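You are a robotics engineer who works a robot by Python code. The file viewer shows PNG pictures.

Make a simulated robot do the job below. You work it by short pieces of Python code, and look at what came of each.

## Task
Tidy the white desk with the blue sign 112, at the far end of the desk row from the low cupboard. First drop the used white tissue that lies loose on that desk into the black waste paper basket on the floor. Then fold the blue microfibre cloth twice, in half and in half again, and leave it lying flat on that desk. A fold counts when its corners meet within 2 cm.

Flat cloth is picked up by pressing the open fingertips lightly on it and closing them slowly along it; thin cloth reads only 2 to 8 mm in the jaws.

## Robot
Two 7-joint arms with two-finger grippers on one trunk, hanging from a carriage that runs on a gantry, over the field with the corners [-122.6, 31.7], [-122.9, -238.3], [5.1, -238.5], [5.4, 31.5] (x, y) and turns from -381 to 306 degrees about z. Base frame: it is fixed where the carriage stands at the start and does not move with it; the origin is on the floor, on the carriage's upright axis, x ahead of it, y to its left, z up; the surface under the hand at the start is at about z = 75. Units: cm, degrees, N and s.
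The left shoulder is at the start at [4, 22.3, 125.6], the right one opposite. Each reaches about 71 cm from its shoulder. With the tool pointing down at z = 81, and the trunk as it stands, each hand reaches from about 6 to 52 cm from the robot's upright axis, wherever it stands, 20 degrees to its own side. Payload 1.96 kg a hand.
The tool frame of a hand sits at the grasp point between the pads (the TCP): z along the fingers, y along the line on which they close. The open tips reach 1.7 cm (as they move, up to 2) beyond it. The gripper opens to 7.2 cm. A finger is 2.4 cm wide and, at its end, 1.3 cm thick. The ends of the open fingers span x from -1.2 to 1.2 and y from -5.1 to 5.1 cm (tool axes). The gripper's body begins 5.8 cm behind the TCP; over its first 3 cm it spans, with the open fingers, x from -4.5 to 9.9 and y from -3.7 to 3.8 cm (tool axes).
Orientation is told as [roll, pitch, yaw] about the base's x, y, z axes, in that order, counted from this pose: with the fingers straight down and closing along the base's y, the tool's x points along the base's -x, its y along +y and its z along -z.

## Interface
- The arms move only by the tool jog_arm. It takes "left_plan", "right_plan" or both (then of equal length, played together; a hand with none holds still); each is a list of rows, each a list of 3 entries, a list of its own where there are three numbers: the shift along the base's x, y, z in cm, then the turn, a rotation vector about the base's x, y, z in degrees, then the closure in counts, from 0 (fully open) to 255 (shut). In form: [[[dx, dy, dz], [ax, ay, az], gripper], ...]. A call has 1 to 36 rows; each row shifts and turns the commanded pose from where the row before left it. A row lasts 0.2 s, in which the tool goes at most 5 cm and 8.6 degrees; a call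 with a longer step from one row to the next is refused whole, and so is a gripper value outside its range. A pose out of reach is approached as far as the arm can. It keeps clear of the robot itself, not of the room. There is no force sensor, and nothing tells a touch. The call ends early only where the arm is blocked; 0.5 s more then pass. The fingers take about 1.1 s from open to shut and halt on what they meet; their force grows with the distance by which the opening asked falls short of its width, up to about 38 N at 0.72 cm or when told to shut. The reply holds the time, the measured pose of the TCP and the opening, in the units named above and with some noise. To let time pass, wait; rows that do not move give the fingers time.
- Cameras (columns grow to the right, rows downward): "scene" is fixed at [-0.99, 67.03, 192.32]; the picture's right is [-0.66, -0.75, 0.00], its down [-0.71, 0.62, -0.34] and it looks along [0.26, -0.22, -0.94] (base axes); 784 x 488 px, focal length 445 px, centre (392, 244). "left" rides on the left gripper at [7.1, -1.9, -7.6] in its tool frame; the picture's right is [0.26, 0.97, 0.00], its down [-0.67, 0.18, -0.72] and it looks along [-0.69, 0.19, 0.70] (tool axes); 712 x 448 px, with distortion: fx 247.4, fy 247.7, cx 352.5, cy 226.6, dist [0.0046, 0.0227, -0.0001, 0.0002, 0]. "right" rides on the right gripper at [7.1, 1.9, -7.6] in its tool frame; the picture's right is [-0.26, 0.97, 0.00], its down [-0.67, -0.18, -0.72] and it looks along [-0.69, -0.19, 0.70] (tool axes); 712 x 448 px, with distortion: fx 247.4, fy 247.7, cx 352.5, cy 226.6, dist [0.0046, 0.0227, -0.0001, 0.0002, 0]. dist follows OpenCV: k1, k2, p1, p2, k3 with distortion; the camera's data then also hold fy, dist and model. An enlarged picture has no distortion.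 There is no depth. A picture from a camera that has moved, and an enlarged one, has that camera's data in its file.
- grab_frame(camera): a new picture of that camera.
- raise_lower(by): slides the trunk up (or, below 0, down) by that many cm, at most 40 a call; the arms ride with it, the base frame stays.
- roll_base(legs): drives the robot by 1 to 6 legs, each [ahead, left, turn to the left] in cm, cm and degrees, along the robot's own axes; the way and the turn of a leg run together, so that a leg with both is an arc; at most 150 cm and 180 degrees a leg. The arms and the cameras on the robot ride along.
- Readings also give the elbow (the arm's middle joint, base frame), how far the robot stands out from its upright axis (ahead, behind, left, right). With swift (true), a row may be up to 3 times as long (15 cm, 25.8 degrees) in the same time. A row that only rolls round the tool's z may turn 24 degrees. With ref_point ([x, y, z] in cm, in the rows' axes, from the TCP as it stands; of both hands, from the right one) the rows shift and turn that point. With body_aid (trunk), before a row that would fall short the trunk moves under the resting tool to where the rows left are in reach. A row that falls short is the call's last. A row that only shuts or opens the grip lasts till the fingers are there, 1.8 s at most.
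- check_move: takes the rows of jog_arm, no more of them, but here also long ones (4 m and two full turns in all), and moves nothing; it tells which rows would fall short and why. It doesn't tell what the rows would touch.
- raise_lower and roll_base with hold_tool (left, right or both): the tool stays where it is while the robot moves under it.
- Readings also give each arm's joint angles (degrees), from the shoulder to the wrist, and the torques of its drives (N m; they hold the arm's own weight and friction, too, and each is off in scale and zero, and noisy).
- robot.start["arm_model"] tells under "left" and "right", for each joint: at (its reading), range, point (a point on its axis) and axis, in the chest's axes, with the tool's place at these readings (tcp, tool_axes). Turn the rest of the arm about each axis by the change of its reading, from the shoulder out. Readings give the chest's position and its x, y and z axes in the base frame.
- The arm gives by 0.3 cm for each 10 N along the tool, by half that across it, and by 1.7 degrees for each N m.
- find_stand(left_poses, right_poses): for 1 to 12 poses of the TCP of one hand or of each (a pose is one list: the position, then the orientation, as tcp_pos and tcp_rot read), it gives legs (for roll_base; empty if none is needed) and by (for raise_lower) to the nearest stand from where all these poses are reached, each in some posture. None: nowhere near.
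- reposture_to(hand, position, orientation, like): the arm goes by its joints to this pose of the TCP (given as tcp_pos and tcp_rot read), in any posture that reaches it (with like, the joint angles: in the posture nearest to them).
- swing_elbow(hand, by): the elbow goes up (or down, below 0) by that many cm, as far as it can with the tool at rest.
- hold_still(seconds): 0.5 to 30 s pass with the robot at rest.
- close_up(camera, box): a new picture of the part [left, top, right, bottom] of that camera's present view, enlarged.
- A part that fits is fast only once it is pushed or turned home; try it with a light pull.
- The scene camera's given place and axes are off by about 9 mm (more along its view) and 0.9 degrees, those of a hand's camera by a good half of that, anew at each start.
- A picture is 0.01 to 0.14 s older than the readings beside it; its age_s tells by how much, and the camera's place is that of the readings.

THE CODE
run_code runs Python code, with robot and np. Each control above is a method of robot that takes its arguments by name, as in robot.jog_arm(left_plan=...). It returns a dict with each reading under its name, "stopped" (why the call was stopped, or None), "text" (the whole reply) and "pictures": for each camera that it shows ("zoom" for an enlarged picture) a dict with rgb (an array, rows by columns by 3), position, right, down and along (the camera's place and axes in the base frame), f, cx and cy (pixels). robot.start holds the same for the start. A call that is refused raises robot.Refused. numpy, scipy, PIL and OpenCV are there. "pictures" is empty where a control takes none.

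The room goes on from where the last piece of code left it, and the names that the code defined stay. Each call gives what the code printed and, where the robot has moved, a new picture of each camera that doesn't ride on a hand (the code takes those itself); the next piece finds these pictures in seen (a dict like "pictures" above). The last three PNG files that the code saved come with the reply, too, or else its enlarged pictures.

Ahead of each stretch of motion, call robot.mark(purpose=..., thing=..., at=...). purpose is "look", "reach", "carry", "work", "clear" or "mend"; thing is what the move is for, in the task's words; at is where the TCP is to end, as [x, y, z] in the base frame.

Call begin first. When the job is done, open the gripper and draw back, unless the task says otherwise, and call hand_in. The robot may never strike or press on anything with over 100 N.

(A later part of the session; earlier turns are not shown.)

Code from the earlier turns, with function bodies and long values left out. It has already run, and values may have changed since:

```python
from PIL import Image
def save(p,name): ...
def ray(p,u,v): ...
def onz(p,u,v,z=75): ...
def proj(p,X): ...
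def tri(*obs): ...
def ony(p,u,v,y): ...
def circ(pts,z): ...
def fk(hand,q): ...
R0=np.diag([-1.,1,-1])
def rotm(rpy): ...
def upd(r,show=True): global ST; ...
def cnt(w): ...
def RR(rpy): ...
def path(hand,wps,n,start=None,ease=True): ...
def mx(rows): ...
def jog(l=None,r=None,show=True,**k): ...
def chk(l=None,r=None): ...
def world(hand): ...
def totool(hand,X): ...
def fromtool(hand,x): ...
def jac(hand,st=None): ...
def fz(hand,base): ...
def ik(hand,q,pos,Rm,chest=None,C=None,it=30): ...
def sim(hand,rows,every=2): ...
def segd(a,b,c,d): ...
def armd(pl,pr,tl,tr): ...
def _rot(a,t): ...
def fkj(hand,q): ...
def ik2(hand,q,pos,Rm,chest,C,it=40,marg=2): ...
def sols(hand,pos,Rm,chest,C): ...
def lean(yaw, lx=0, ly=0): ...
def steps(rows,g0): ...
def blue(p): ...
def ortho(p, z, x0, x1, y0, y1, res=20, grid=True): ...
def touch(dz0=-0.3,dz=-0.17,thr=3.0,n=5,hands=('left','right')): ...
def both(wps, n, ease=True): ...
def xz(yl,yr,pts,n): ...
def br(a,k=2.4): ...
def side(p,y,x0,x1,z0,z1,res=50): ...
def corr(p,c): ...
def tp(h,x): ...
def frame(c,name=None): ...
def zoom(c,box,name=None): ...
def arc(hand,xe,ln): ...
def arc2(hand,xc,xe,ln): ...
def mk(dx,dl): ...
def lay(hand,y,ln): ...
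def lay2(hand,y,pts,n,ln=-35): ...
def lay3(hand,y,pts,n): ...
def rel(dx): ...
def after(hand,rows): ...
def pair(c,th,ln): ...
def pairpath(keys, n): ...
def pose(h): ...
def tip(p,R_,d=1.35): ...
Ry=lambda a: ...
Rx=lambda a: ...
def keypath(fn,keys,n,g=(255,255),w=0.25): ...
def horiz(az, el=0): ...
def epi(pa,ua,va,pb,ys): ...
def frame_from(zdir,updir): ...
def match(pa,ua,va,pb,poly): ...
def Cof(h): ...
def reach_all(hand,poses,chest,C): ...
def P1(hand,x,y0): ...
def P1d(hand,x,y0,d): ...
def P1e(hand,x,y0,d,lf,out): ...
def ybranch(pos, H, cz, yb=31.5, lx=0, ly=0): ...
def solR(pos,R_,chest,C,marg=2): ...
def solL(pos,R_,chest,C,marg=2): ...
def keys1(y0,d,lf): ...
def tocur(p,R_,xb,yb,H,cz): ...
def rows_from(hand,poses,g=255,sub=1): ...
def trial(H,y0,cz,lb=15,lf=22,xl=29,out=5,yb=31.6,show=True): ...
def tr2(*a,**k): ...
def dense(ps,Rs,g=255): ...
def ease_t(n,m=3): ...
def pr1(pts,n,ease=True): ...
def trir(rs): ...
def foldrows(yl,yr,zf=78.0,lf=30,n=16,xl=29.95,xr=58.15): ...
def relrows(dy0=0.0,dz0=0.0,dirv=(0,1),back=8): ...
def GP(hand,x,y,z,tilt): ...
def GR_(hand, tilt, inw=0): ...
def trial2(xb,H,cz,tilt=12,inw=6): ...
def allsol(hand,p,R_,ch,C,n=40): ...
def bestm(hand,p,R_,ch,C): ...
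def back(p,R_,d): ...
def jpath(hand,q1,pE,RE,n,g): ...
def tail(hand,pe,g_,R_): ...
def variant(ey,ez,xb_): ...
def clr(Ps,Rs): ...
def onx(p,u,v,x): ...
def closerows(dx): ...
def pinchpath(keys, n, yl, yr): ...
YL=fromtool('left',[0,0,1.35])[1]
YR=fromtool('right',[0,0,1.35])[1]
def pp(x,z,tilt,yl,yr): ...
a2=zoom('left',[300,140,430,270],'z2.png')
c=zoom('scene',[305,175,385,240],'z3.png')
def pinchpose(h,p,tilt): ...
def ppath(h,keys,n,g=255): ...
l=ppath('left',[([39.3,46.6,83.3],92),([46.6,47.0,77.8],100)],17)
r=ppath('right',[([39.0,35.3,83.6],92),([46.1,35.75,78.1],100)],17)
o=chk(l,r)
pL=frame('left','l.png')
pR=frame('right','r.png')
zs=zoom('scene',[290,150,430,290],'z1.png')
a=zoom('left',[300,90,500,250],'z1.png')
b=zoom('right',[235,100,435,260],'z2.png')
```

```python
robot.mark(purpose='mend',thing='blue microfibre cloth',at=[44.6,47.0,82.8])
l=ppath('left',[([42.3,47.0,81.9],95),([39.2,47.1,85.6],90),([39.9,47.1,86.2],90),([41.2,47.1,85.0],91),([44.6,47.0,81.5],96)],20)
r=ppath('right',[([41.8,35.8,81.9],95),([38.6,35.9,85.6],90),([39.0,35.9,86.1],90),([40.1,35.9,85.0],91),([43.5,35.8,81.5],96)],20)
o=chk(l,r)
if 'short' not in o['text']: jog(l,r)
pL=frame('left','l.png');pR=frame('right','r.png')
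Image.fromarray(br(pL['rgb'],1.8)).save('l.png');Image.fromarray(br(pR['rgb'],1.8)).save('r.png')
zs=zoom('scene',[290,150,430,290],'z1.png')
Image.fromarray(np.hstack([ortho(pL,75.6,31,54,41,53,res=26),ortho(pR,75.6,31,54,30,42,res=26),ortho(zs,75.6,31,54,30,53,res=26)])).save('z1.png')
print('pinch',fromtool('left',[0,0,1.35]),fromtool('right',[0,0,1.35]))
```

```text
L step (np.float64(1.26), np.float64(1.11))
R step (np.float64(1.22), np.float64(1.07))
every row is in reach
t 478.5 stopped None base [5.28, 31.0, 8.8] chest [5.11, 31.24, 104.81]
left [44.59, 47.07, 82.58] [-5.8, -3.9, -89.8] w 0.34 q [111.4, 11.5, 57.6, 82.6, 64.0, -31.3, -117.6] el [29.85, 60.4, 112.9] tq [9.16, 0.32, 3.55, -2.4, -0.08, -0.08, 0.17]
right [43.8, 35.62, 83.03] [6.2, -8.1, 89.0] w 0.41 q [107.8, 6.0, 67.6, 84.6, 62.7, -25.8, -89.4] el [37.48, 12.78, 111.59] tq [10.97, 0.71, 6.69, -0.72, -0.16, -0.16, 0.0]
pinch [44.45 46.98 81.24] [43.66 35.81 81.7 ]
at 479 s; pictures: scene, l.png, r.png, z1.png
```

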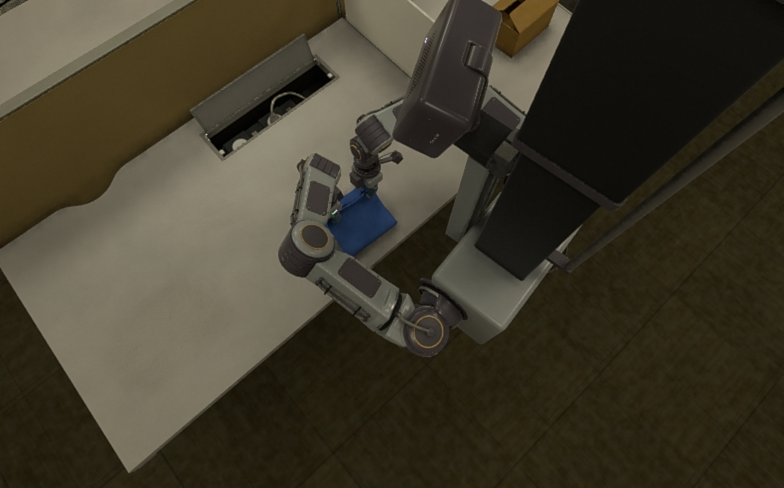

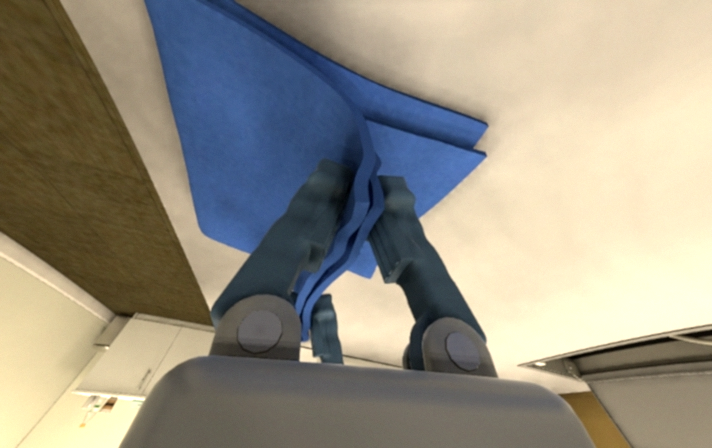

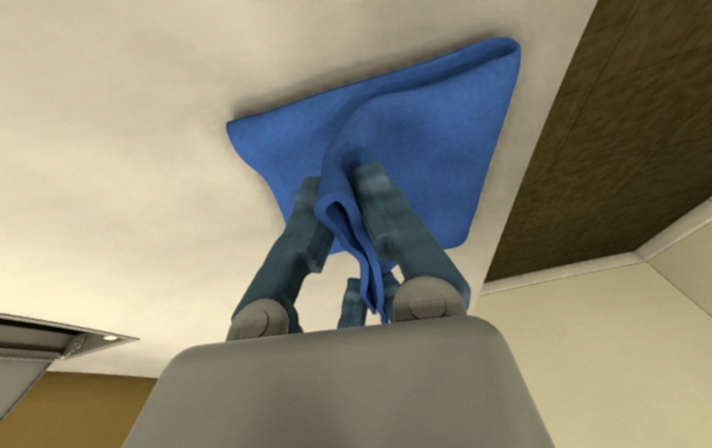

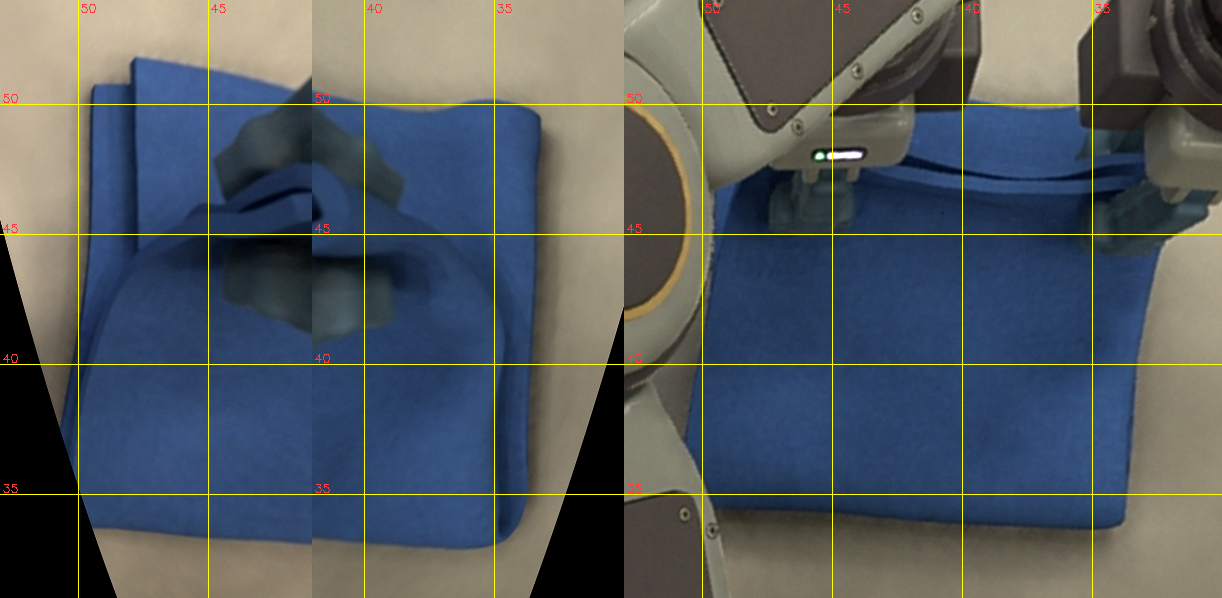

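```python
robot.mark(purpose='mend',thing='blue microfibre cloth',at=[42.9,47.1,86.3])
l=ppath('left',[([42.4,47.05,83.9],93),([41.9,47.05,85.4],92),([42.9,47.0,85.0],94)],9)
r=ppath('right',[([41.7,35.85,84.1],93),([41.1,35.85,85.5],92),([42.0,35.85,85.1],94)],9)
o=chk(l,r)
if 'short' not in o['text']: jog(l,r)
def look2():
    global pL,pR,zs
    pL=frame('left','l.png');pR=frame('right','r.png')
    Image.fromarray(br(pL['rgb'],1.8)).save('l.png');Image.fromarray(br(pR['rgb'],1.8)).save('r.png')
    zs=zoom('scene',[305,165,415,275],'z1.png')
    Image.fromarray(np.hstack([ortho(pL,75.6,31,55,42,53,res=26),ortho(pR,75.6,31,55,30,41,res=26),ortho(zs,75.6,31,55,30,53,res=26)])).save('z1.png')
    print('pinch',fromtool('left',[0,0,1.35]),fromtool('right',[0,0,1.35]))
look2()
```

```text
L step (np.float64(1.23), np.float64(0.88))
R step (np.float64(1.14), np.float64(0.97))
every row is in reach
t 481.6 stopped None base [5.28, 31.0, 8.8] chest [5.1, 31.22, 104.81]
left [43.1, 47.16, 86.41] [-4.0, -4.3, -89.8] w 0.34 q [117.6, 16.0, 60.8, 91.7, 65.8, -31.2, -113.4] el [27.95, 62.01, 115.34] tq [8.58, 0.13, 3.79, -2.31, -0.16, -0.06, 0.21]
right [42.05, 35.62, 86.19] [4.2, -7.9, 89.3] w 0.41 q [112.6, 7.8, 71.1, 92.0, 64.6, -25.4, -84.0] el [36.77, 12.35, 114.16] tq [10.69, 0.78, 6.93, -1.24, -0.16, -0.08, -0.05]
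pinch [43.01 47.06 85.07] [41.95 35.81 84.86]
at 485 s; pictures: scene, l.png, r.png, z1.png
```

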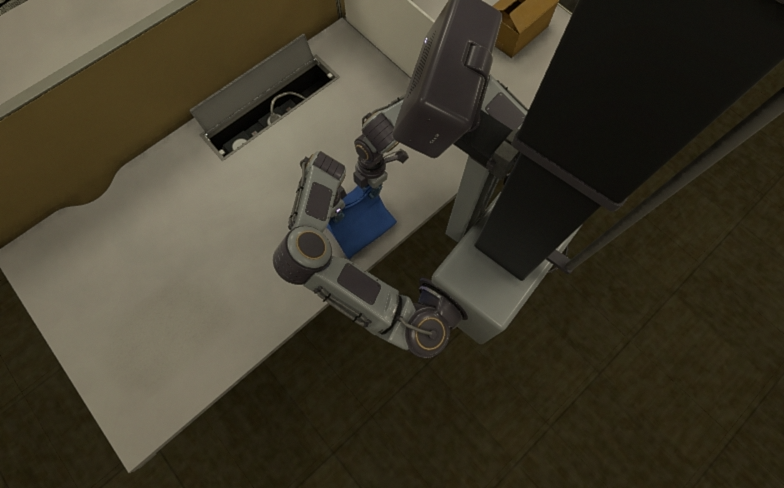

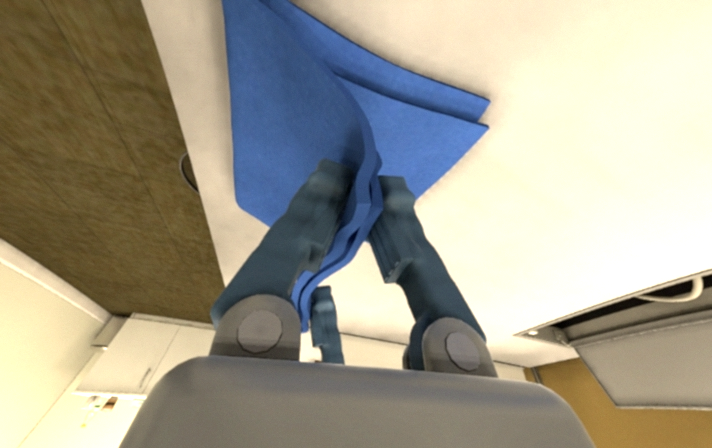

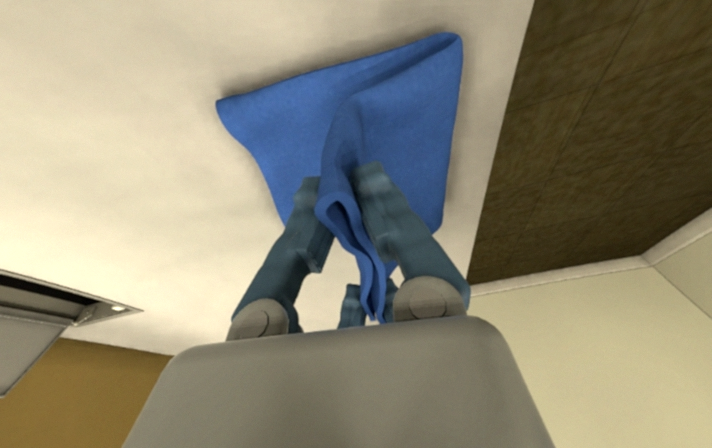

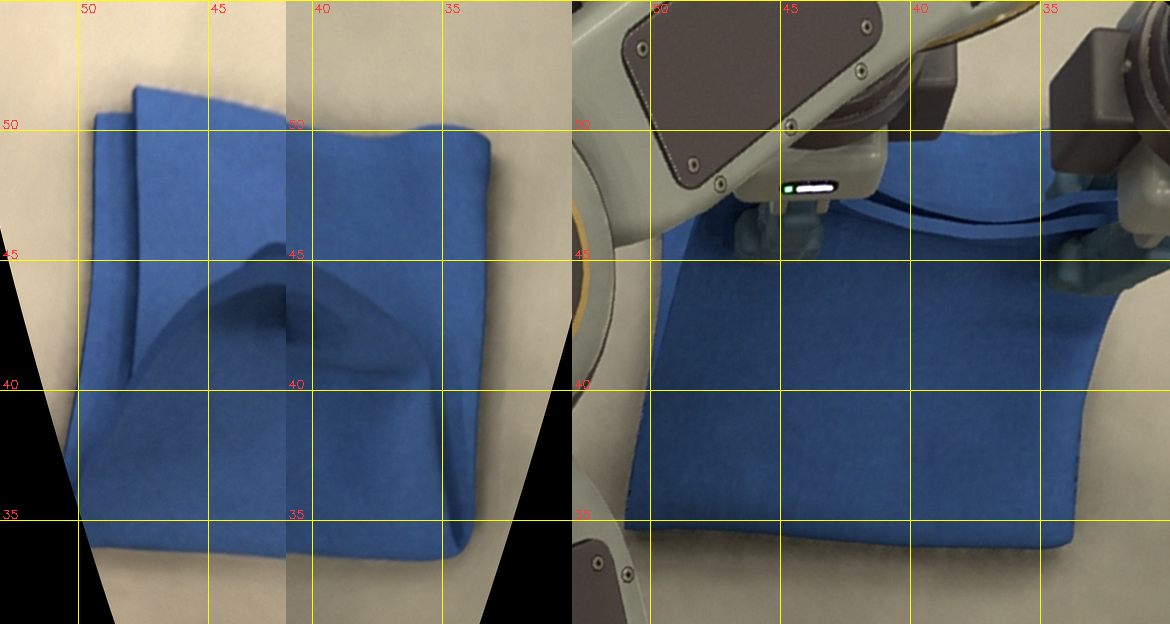

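```python
robot.mark(purpose='mend',thing='blue microfibre cloth',at=[46,47.1,85.4])
l=ppath('left',[([42.8,47.0,87.6],96),([44.3,46.95,86.3],101),([45.8,46.9,84.1],105)],11)
r=ppath('right',[([42.0,35.85,87.4],96),([43.4,35.8,86.2],101),([44.9,35.75,84.1],105)],11)
o=chk(l,r)
if 'short' not in o['text']: jog(l,r)
look2()
```

```text
L step (np.float64(0.94), np.float64(1.76))
R step (np.float64(0.91), np.float64(1.74))
every row is in reach
t 488.2 stopped None base [5.28, 31.0, 8.8] chest [5.1, 31.23, 104.85]
left [46.32, 46.82, 85.5] [-15.2, -3.5, -89.0] w 0.34 q [113.8, -1.9, 45.3, 62.4, 67.2, -55.8, -127.9] el [30.38, 54.51, 113.66] tq [9.89, 1.93, 2.23, -3.59, 0.21, -0.21, 0.14]
right [45.35, 35.75, 85.35] [14.9, -7.7, 88.2] w 0.41 q [110.3, 0.6, 62.1, 70.0, 64.2, -44.3, -97.6] el [36.78, 15.48, 112.26] tq [11.38, 1.63, 5.27, -1.35, -0.08, -0.38, -0.02]
pinch [45.97 46.73 84.2 ] [45.01 35.94 84.06]
at 491 s; pictures: scene, l.png, r.png, z1.png
```

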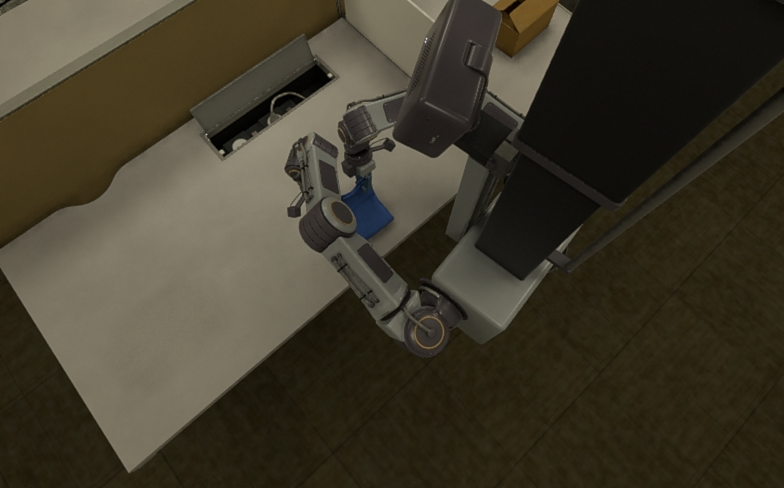

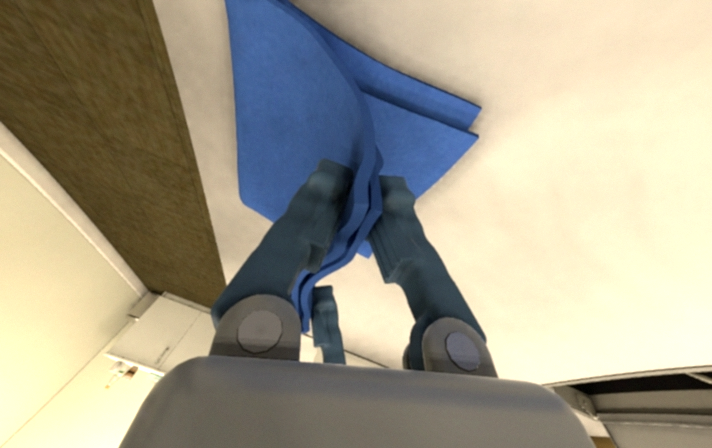

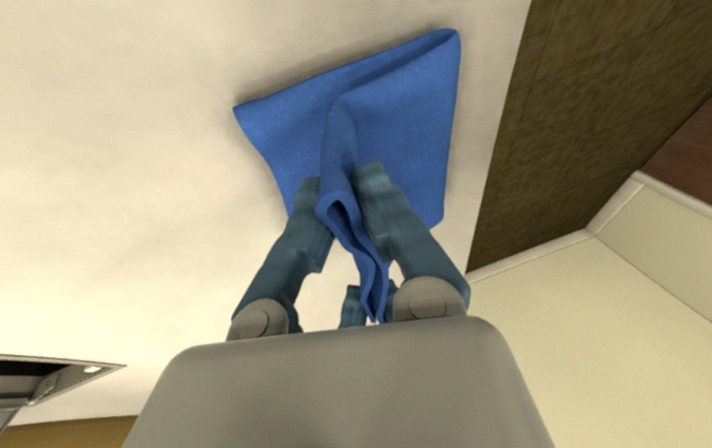

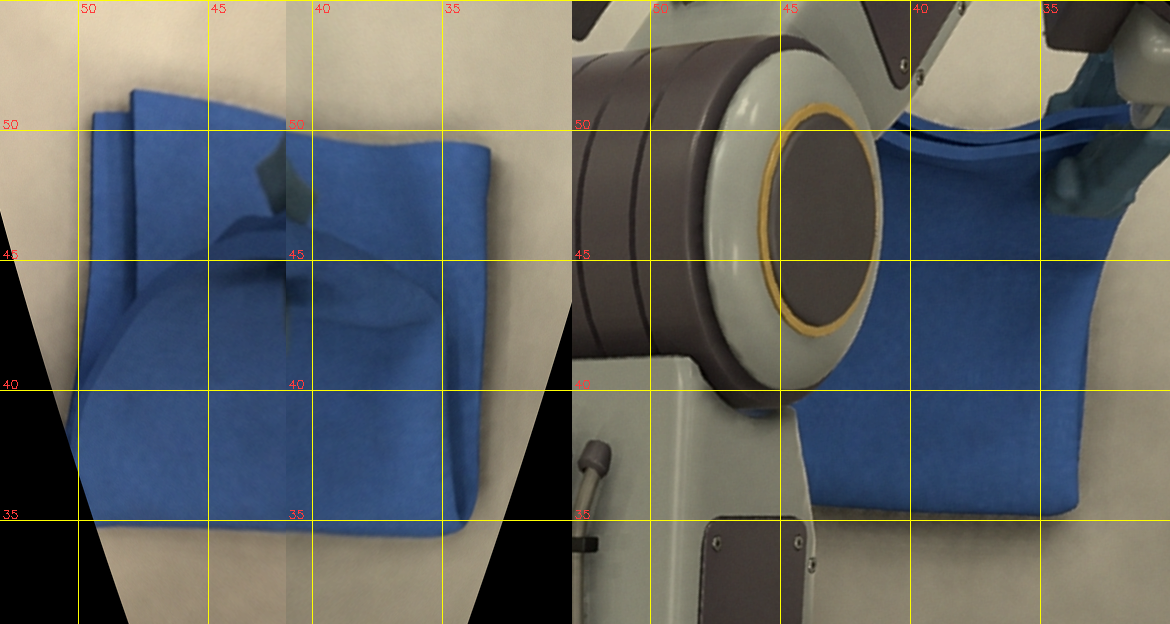

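```python
robot.mark(purpose='work',thing='blue microfibre cloth',at=[47.9,47,79.5])
l=ppath('left',[([45.7,46.85,81.6],104),([47.6,46.9,78.2],101)],10)
r=ppath('right',[([44.7,35.75,81.6],104),([46.5,35.7,78.3],101)],10)
o=chk(l,r)
if 'short' not in o['text']: jog(l,r)
look2()
```

```text
L step (np.float64(0.94), np.float64(0.72))
R step (np.float64(0.9), np.float64(0.71))
every row is in reach
t 493.1 stopped None base [5.28, 31.0, 8.8] chest [5.12, 31.22, 104.86]
left [47.88, 46.94, 79.53] [-11.4, -4.1, -88.9] w 0.34 q [105.4, -1.1, 45.2, 59.8, 59.9, -46.7, -124.8] el [31.75, 54.57, 109.97] tq [9.88, 1.14, 1.53, -3.31, 0.29, 0.07, 0.16]
right [46.75, 35.58, 79.56] [11.5, -8.0, 88.2] w 0.41 q [102.7, 0.2, 60.1, 67.5, 59.9, -35.5, -98.5] el [37.65, 15.79, 109.4] tq [11.44, 0.74, 5.02, -0.7, 0.21, -0.28, 0.03]
pinch [47.62 46.84 78.21] [46.49 35.77 78.25]
at 493 s; pictures: scene, l.png, r.png, z1.png
```

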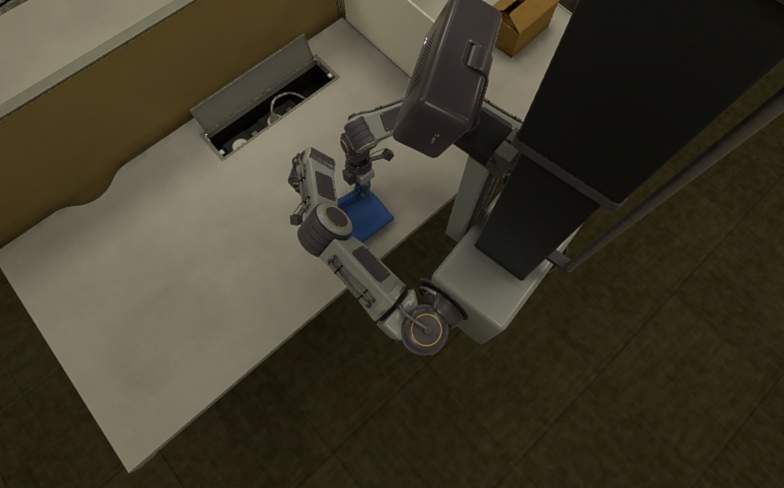

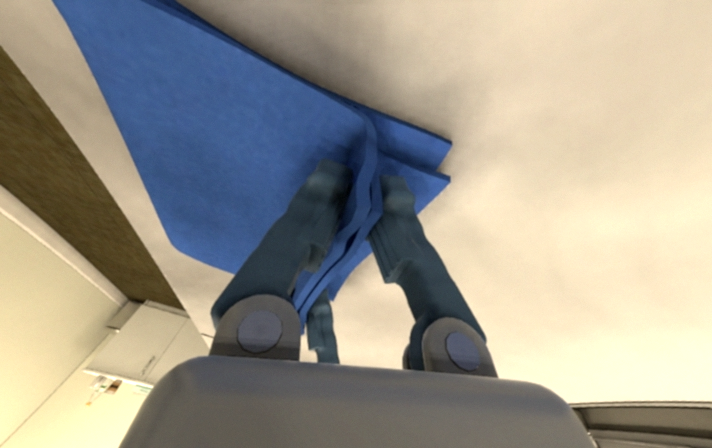

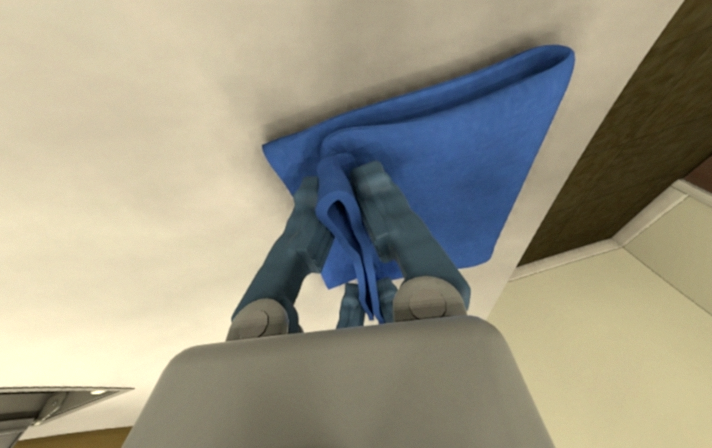

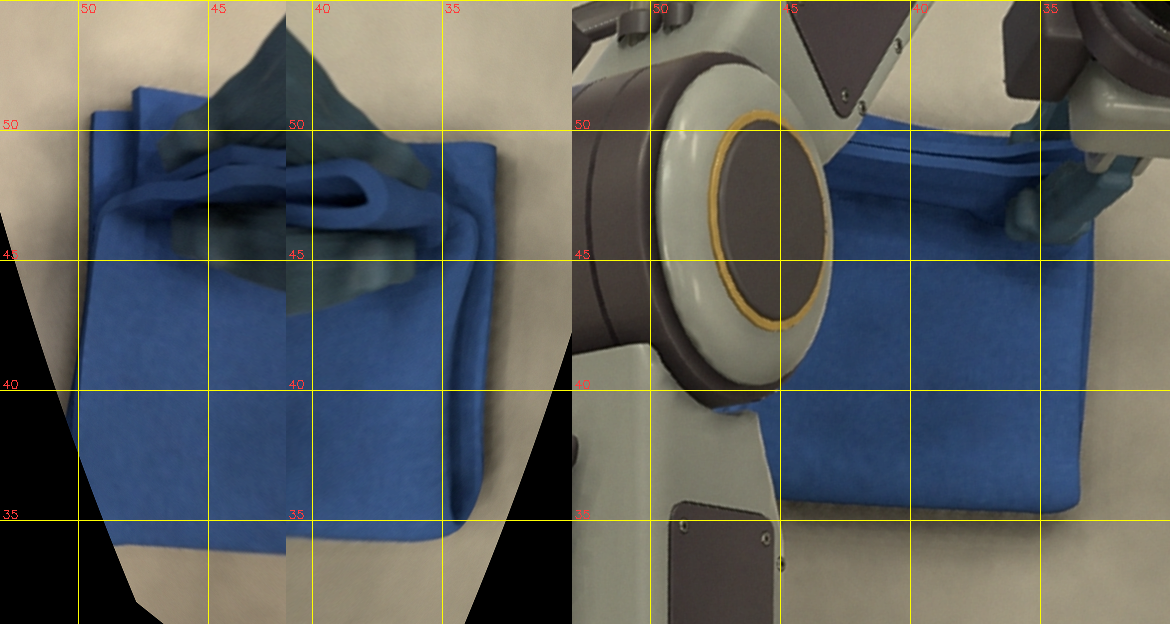

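```python
robot.mark(purpose='mend',thing='blue microfibre cloth',at=[41.2,47,86.7])
l=ppath('left',[([45.0,46.9,82.3],96),([42.6,46.95,85.2],91),([41.2,47.0,85.4],89)],11)
r=ppath('right',[([44.2,35.75,82.3],96),([42.1,35.8,85.2],91),([40.7,35.85,85.4],89)],11)
o=chk(l,r)
if 'short' not in o['text']: jog(l,r)
look2()
def foldline(zs):
    im=ortho(zs,75.6,31,40,31,52,res=40,grid=False).astype(int);m=(im[...,2]-im[...,0])>35;out=[]
    for y in (35,38,41,44,47,49.5):
        col=m[:,int((52-y)*40)];i=np.where(col)[0]
        out.append((y,round(40-i.max()/40,2) if len(i) else None))
    return out
print(foldline(zs))
```

```text
L step (np.float64(1.41), np.float64(1.67))
R step (np.float64(1.37), np.float64(1.68))
every row is in reach
t 495.9 stopped None base [5.28, 31.0, 8.8] chest [5.09, 31.24, 104.83]
left [41.09, 47.18, 86.72] [1.3, -4.2, -90.0] w 0.34 q [120.3, 21.6, 62.2, 104.7, 63.0, -23.2, -105.8] el [26.5, 64.1, 116.29] tq [8.41, 0.26, 3.61, -3.08, 0.1, -0.04, 0.05]
right [40.64, 35.45, 86.76] [-1.1, -8.1, 90.0] w 0.41 q [114.0, 9.5, 73.9, 100.5, 65.7, -18.6, -78.1] el [36.35, 11.94, 114.48] tq [10.23, 1.42, 7.1, -0.64, 0.18, 0.06, 0.08]
pinch [41.12 47.08 85.37] [40.67 35.64 85.42]
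[(35, np.float64(33.78)), (38, np.float64(33.88)), (41, np.float64(34.0)), (44, np.float64(34.28)), (47, np.float64(34.55)), (49.5, np.float64(34.65))]
at 499 s; pictures: scene, l.png, r.png, z1.png
```

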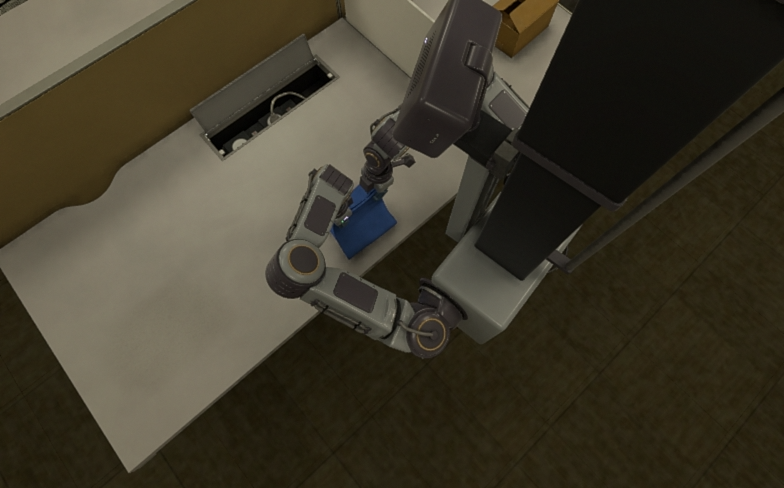

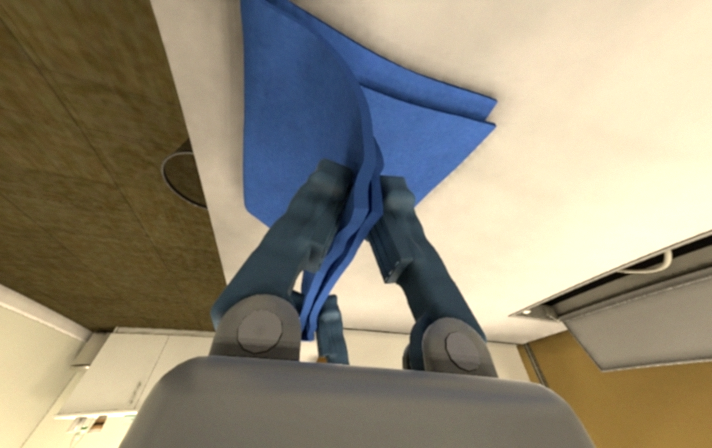

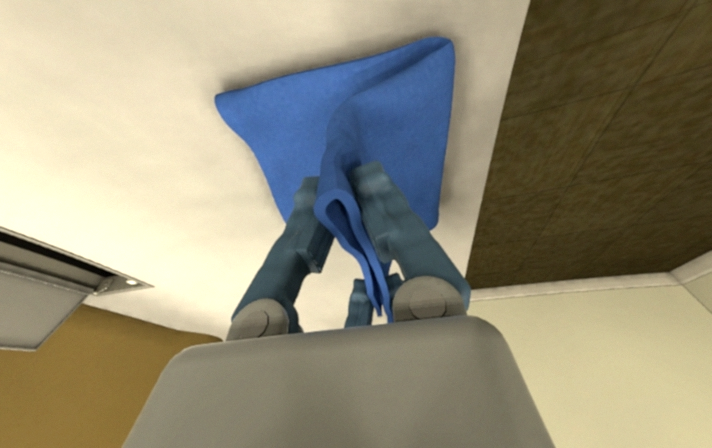

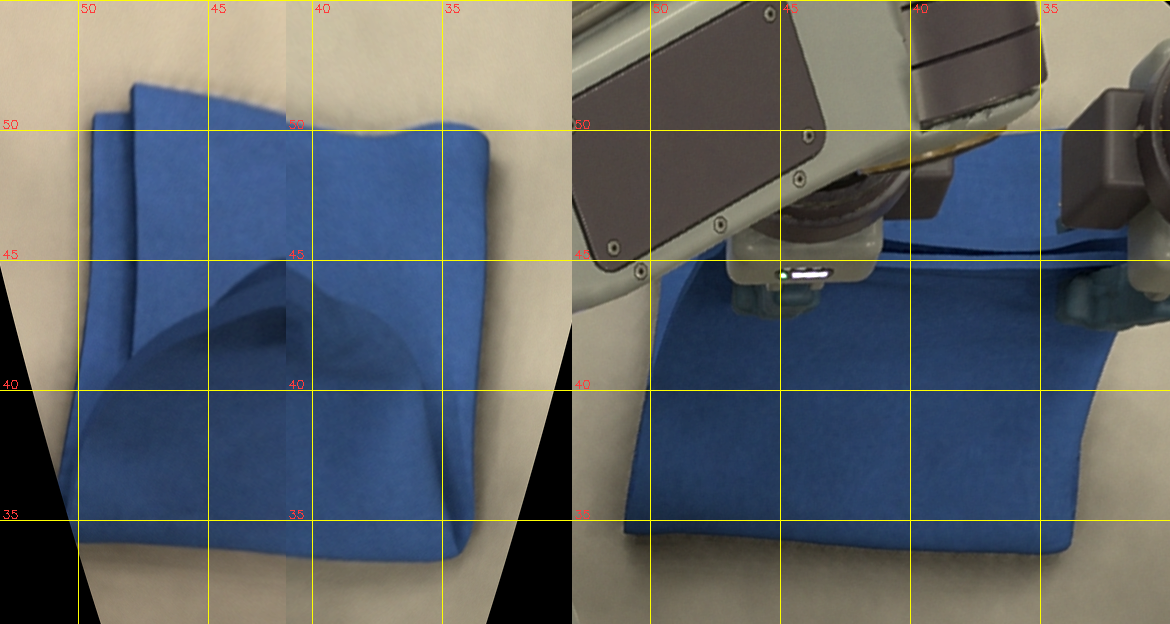

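```python
robot.mark(purpose='work',thing='blue microfibre cloth',at=[47.5,47,78.7])
l=ppath('left',[([42.8,47.0,87.5],96),([44.3,46.95,86.3],101),([45.7,46.9,84.1],104),([45.6,46.9,81.4],102),([47.0,47.0,78.6],99),([47.3,47.05,77.4],97)],22)
r=ppath('right',[([42.0,35.85,87.3],96),([43.4,35.8,86.2],101),([44.8,35.75,84.1],104),([44.6,35.75,81.4],102),([45.8,35.75,78.8],99),([46.0,35.75,77.8],97)],22)
o=chk(l,r)
if 'short' not in o['text']: jog(l,r)
look2();print(foldline(zs))
```

```text
L step (np.float64(0.95), np.float64(1.52))
R step (np.float64(0.94), np.float64(1.47))
every row is in reach
t 504.4 stopped None base [5.28, 31.0, 8.8] chest [5.11, 31.21, 104.82]
left [47.45, 47.04, 78.68] [-7.2, -4.0, -89.8] w 0.34 q [105.3, 4.0, 50.3, 67.8, 59.2, -36.4, -122.6] el [31.49, 57.4, 109.69] tq [9.7, 0.77, 1.98, -2.93, 0.46, 0.32, 0.14]
right [46.04, 35.72, 79.21] [7.1, -7.9, 89.3] w 0.41 q [102.5, 2.3, 62.6, 73.7, 59.7, -27.5, -96.1] el [37.65, 15.18, 109.15] tq [10.81, 0.94, 5.18, -0.52, 0.22, -0.15, 0.02]
pinch [47.28 46.95 77.34] [45.88 35.91 77.88]
[(35, np.float64(35.58)), (38, np.float64(35.67)), (41, np.float64(35.78)), (44, np.float64(35.9)), (47, np.float64(36.02)), (49.5, np.float64(39.33))]
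at 504 s; pictures: scene, l.png, r.png, z1.png
```

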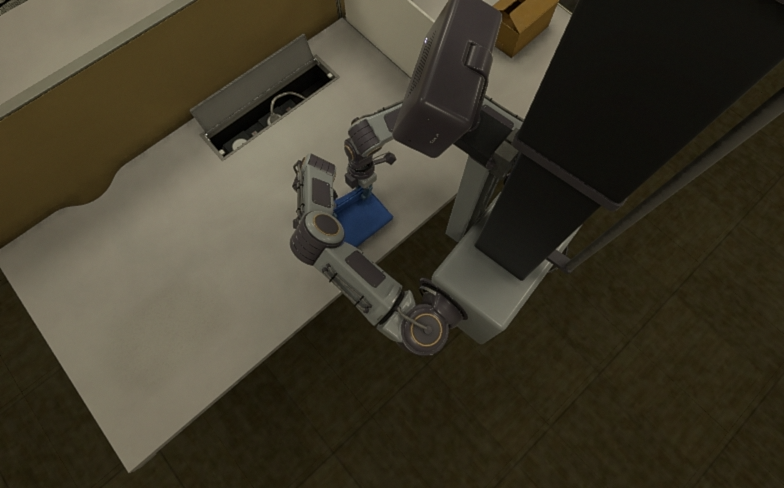

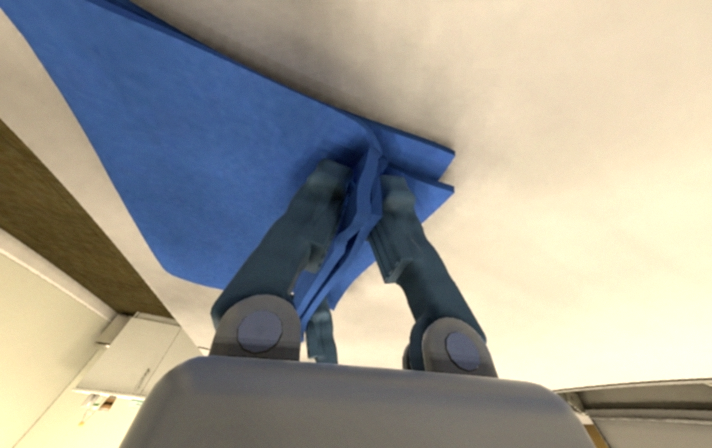

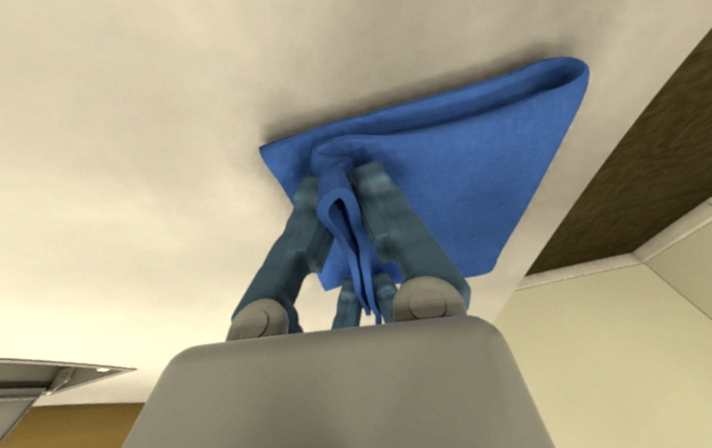

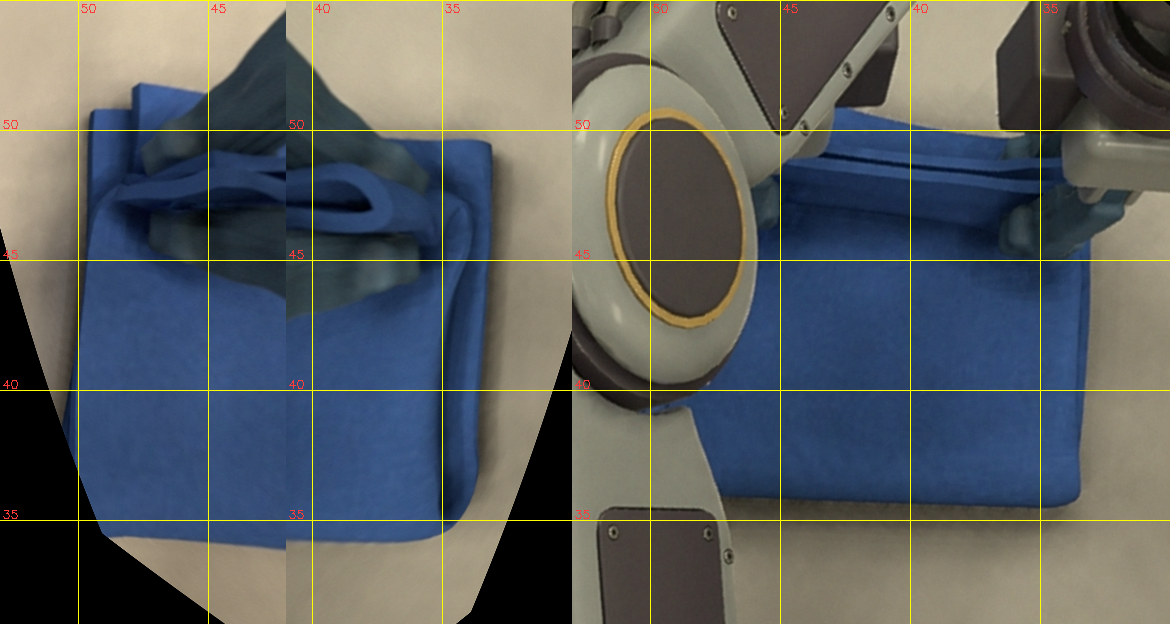

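```python
b=zoom('right',[250,40,600,260],'z2.png');Image.fromarray(br(b['rgb'],2.2)).save('z2.png')
a=zoom('left',[280,70,480,250],'z1.png');Image.fromarray(br(a['rgb'],2.6)).save('z1.png')
Image.fromarray(side(b,33.8,33,52,73.5,82,res=50)).save('z3.png')
print('F0',onz(pL,455,152,75.3),'F1',tri((pL,454,189),(pR,326,290)))
```

```text
F0 [50.88 49.35 75.3 ] F1 (array([51.54, 48.07, 76.02]), [0.02, 0.02])
at 504 s; pictures: z2.png, z1.png, z3.png
```

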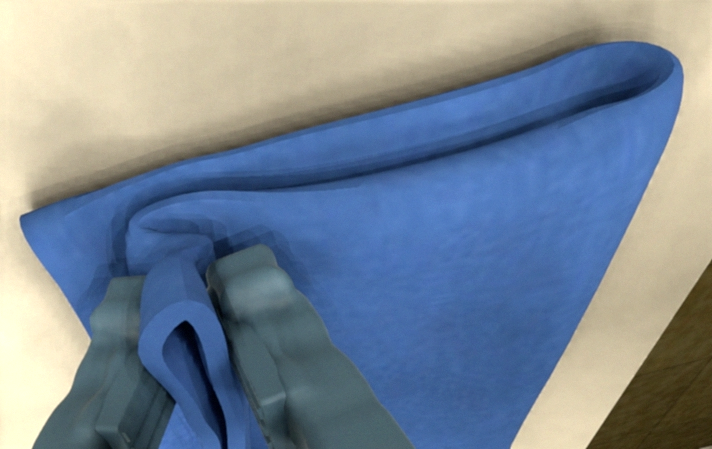

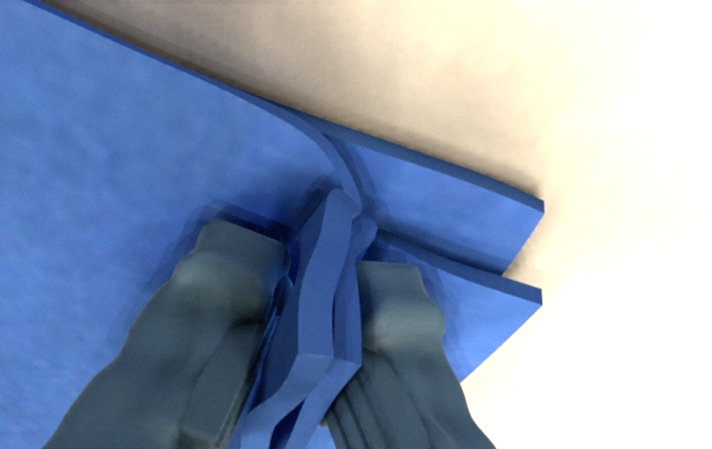

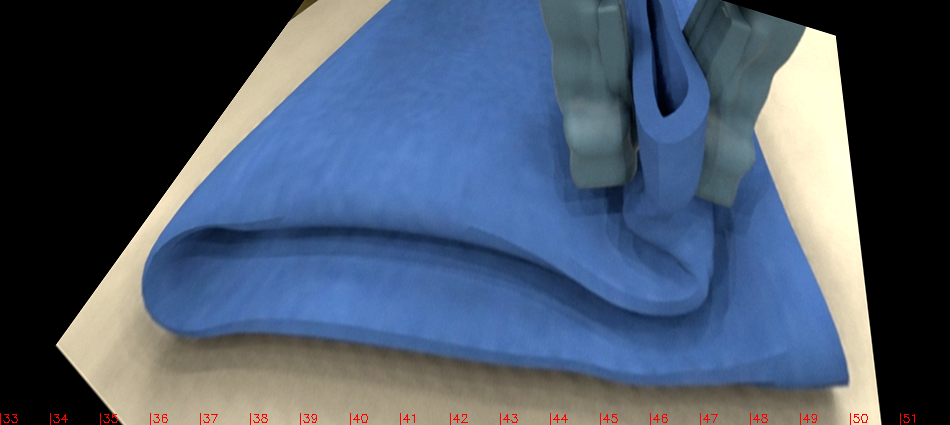

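```python
robot.mark(purpose='mend',thing='blue microfibre cloth',at=[43.4,47,87.3])
l=ppath('left',[([46.6,47.0,79.5],98),([45.0,46.95,83],97),([43.2,46.9,86.1],96)],11)
r=ppath('right',[([45.3,35.75,79.8],98),([43.6,35.75,83],97),([41.7,35.75,86.1],96)],11)
o=chk(l,r)
if 'short' not in o['text']: jog(l,r)
look2();print(foldline(zs))
```

```text
L step (np.float64(1.22), np.float64(0.35))
R step (np.float64(1.17), np.float64(0.44))
every row is in reach
t 507.0 stopped None base [5.28, 31.0, 8.8] chest [5.1, 31.14, 104.92]
left [43.24, 47.07, 87.51] [-5.9, -3.5, -89.5] w 0.34 q [118.5, 14.0, 60.0, 88.5, 67.4, -34.9, -115.1] el [28.52, 61.15, 116.01] tq [9.43, 1.79, 3.34, -2.73, 0.38, 0.0, 0.19]
right [41.98, 35.68, 87.45] [5.9, -7.8, 89.2] w 0.41 q [113.8, 7.9, 71.5, 90.7, 65.6, -28.8, -85.1] el [36.84, 12.27, 114.74] tq [10.5, 1.03, 6.08, -1.11, 0.21, -0.29, -0.03]
pinch [43.1  46.99 86.17] [41.84 35.86 86.12]
[(35, np.float64(34.75)), (38, np.float64(34.83)), (41, np.float64(34.95)), (44, np.float64(35.1)), (47, np.float64(35.22)), (49.5, np.float64(35.25))]
at 507 s; pictures: scene, l.png, r.png, z1.png
```

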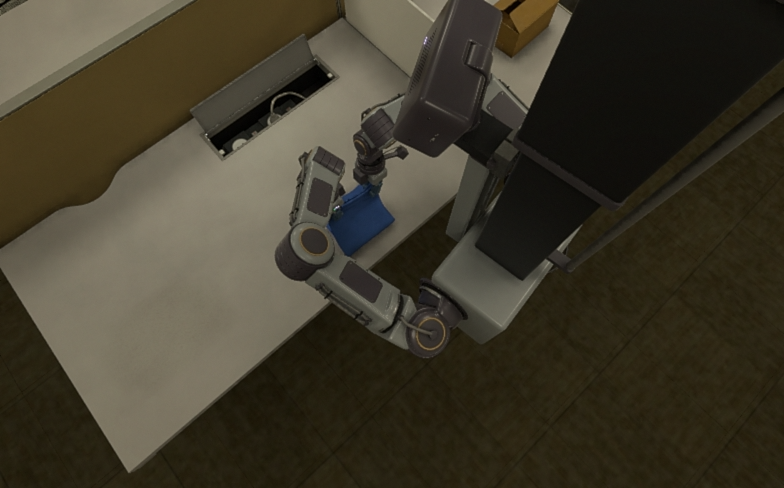

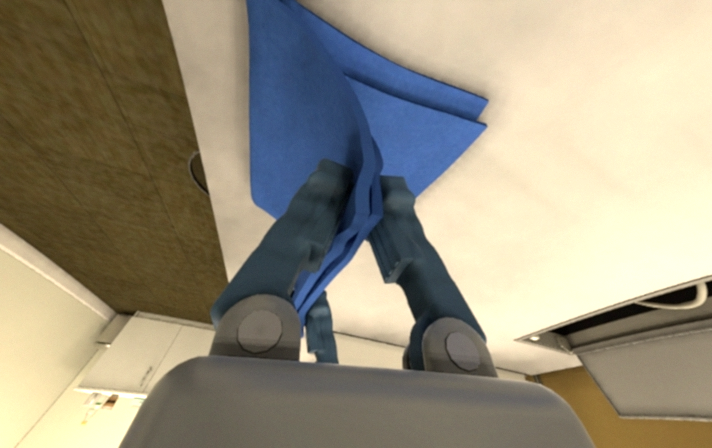

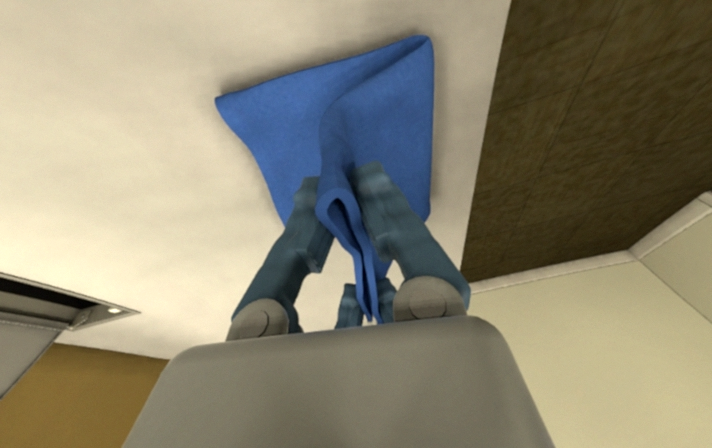

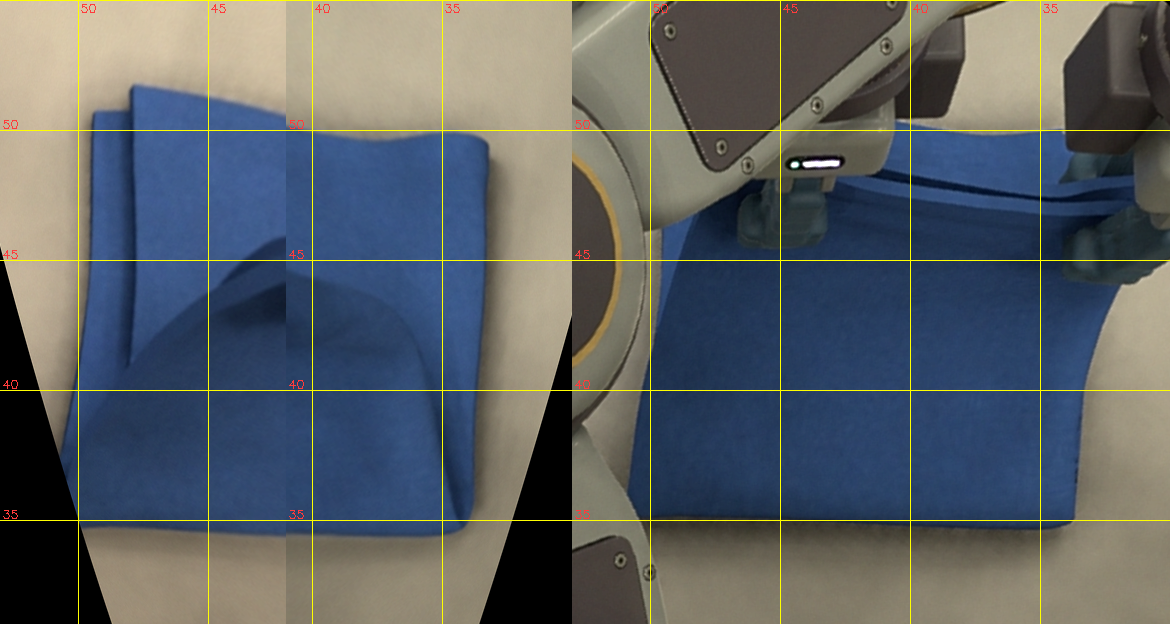

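```python
robot.mark(purpose='work',thing='blue microfibre cloth',at=[47.7,47,79.4])
l=ppath('left',[([44.6,46.85,84.1],98),([45.8,46.8,81.5],100),([47.4,46.75,78.1],101)],12)
r=ppath('right',[([43.4,35.7,84.1],98),([44.7,35.65,81.5],100),([46.4,35.6,78.3],101)],12)
o=chk(l,r)
if 'short' not in o['text']: jog(l,r)
look2();print(foldline(zs))
b=zoom('right',[250,30,610,260],'z2.png');a=zoom('left',[280,70,480,250],'z3.png');Image.fromarray(br(a['rgb'],2.6)).save('z3.png')
Image.fromarray(side(b,33.6,33,52,73.5,82,res=50)).save('z2.png');Image.open('z1.png').save('z0.png')
```

```text
L step (np.float64(1.03), np.float64(0.86))
R step (np.float64(1.02), np.float64(0.85))
every row is in reach
t 509.9 stopped None base [5.28, 31.0, 8.8] chest [5.11, 31.14, 104.95]
left [47.67, 46.76, 79.5] [-11.0, -3.9, -89.3] w 0.34 q [105.1, -0.8, 46.3, 60.5, 60.4, -45.1, -125.0] el [31.47, 55.12, 109.67] tq [10.19, 1.39, 1.94, -3.4, 0.28, 0.03, 0.16]
right [46.68, 35.36, 79.49] [10.7, -7.8, 88.6] w 0.41 q [102.5, 0.8, 60.5, 68.5, 60.0, -34.0, -98.7] el [37.45, 15.38, 109.08] tq [11.35, 1.1, 5.11, -0.76, 0.18, -0.18, 0.03]
pinch [47.41 46.67 78.18] [46.43 35.55 78.18]
[(35, np.float64(34.9)), (38, np.float64(35.05)), (41, np.float64(35.22)), (44, np.float64(35.35)), (47, np.float64(39.3)), (49.5, None)]
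at 510 s; pictures: scene, z3.png, z2.png, z0.png
```

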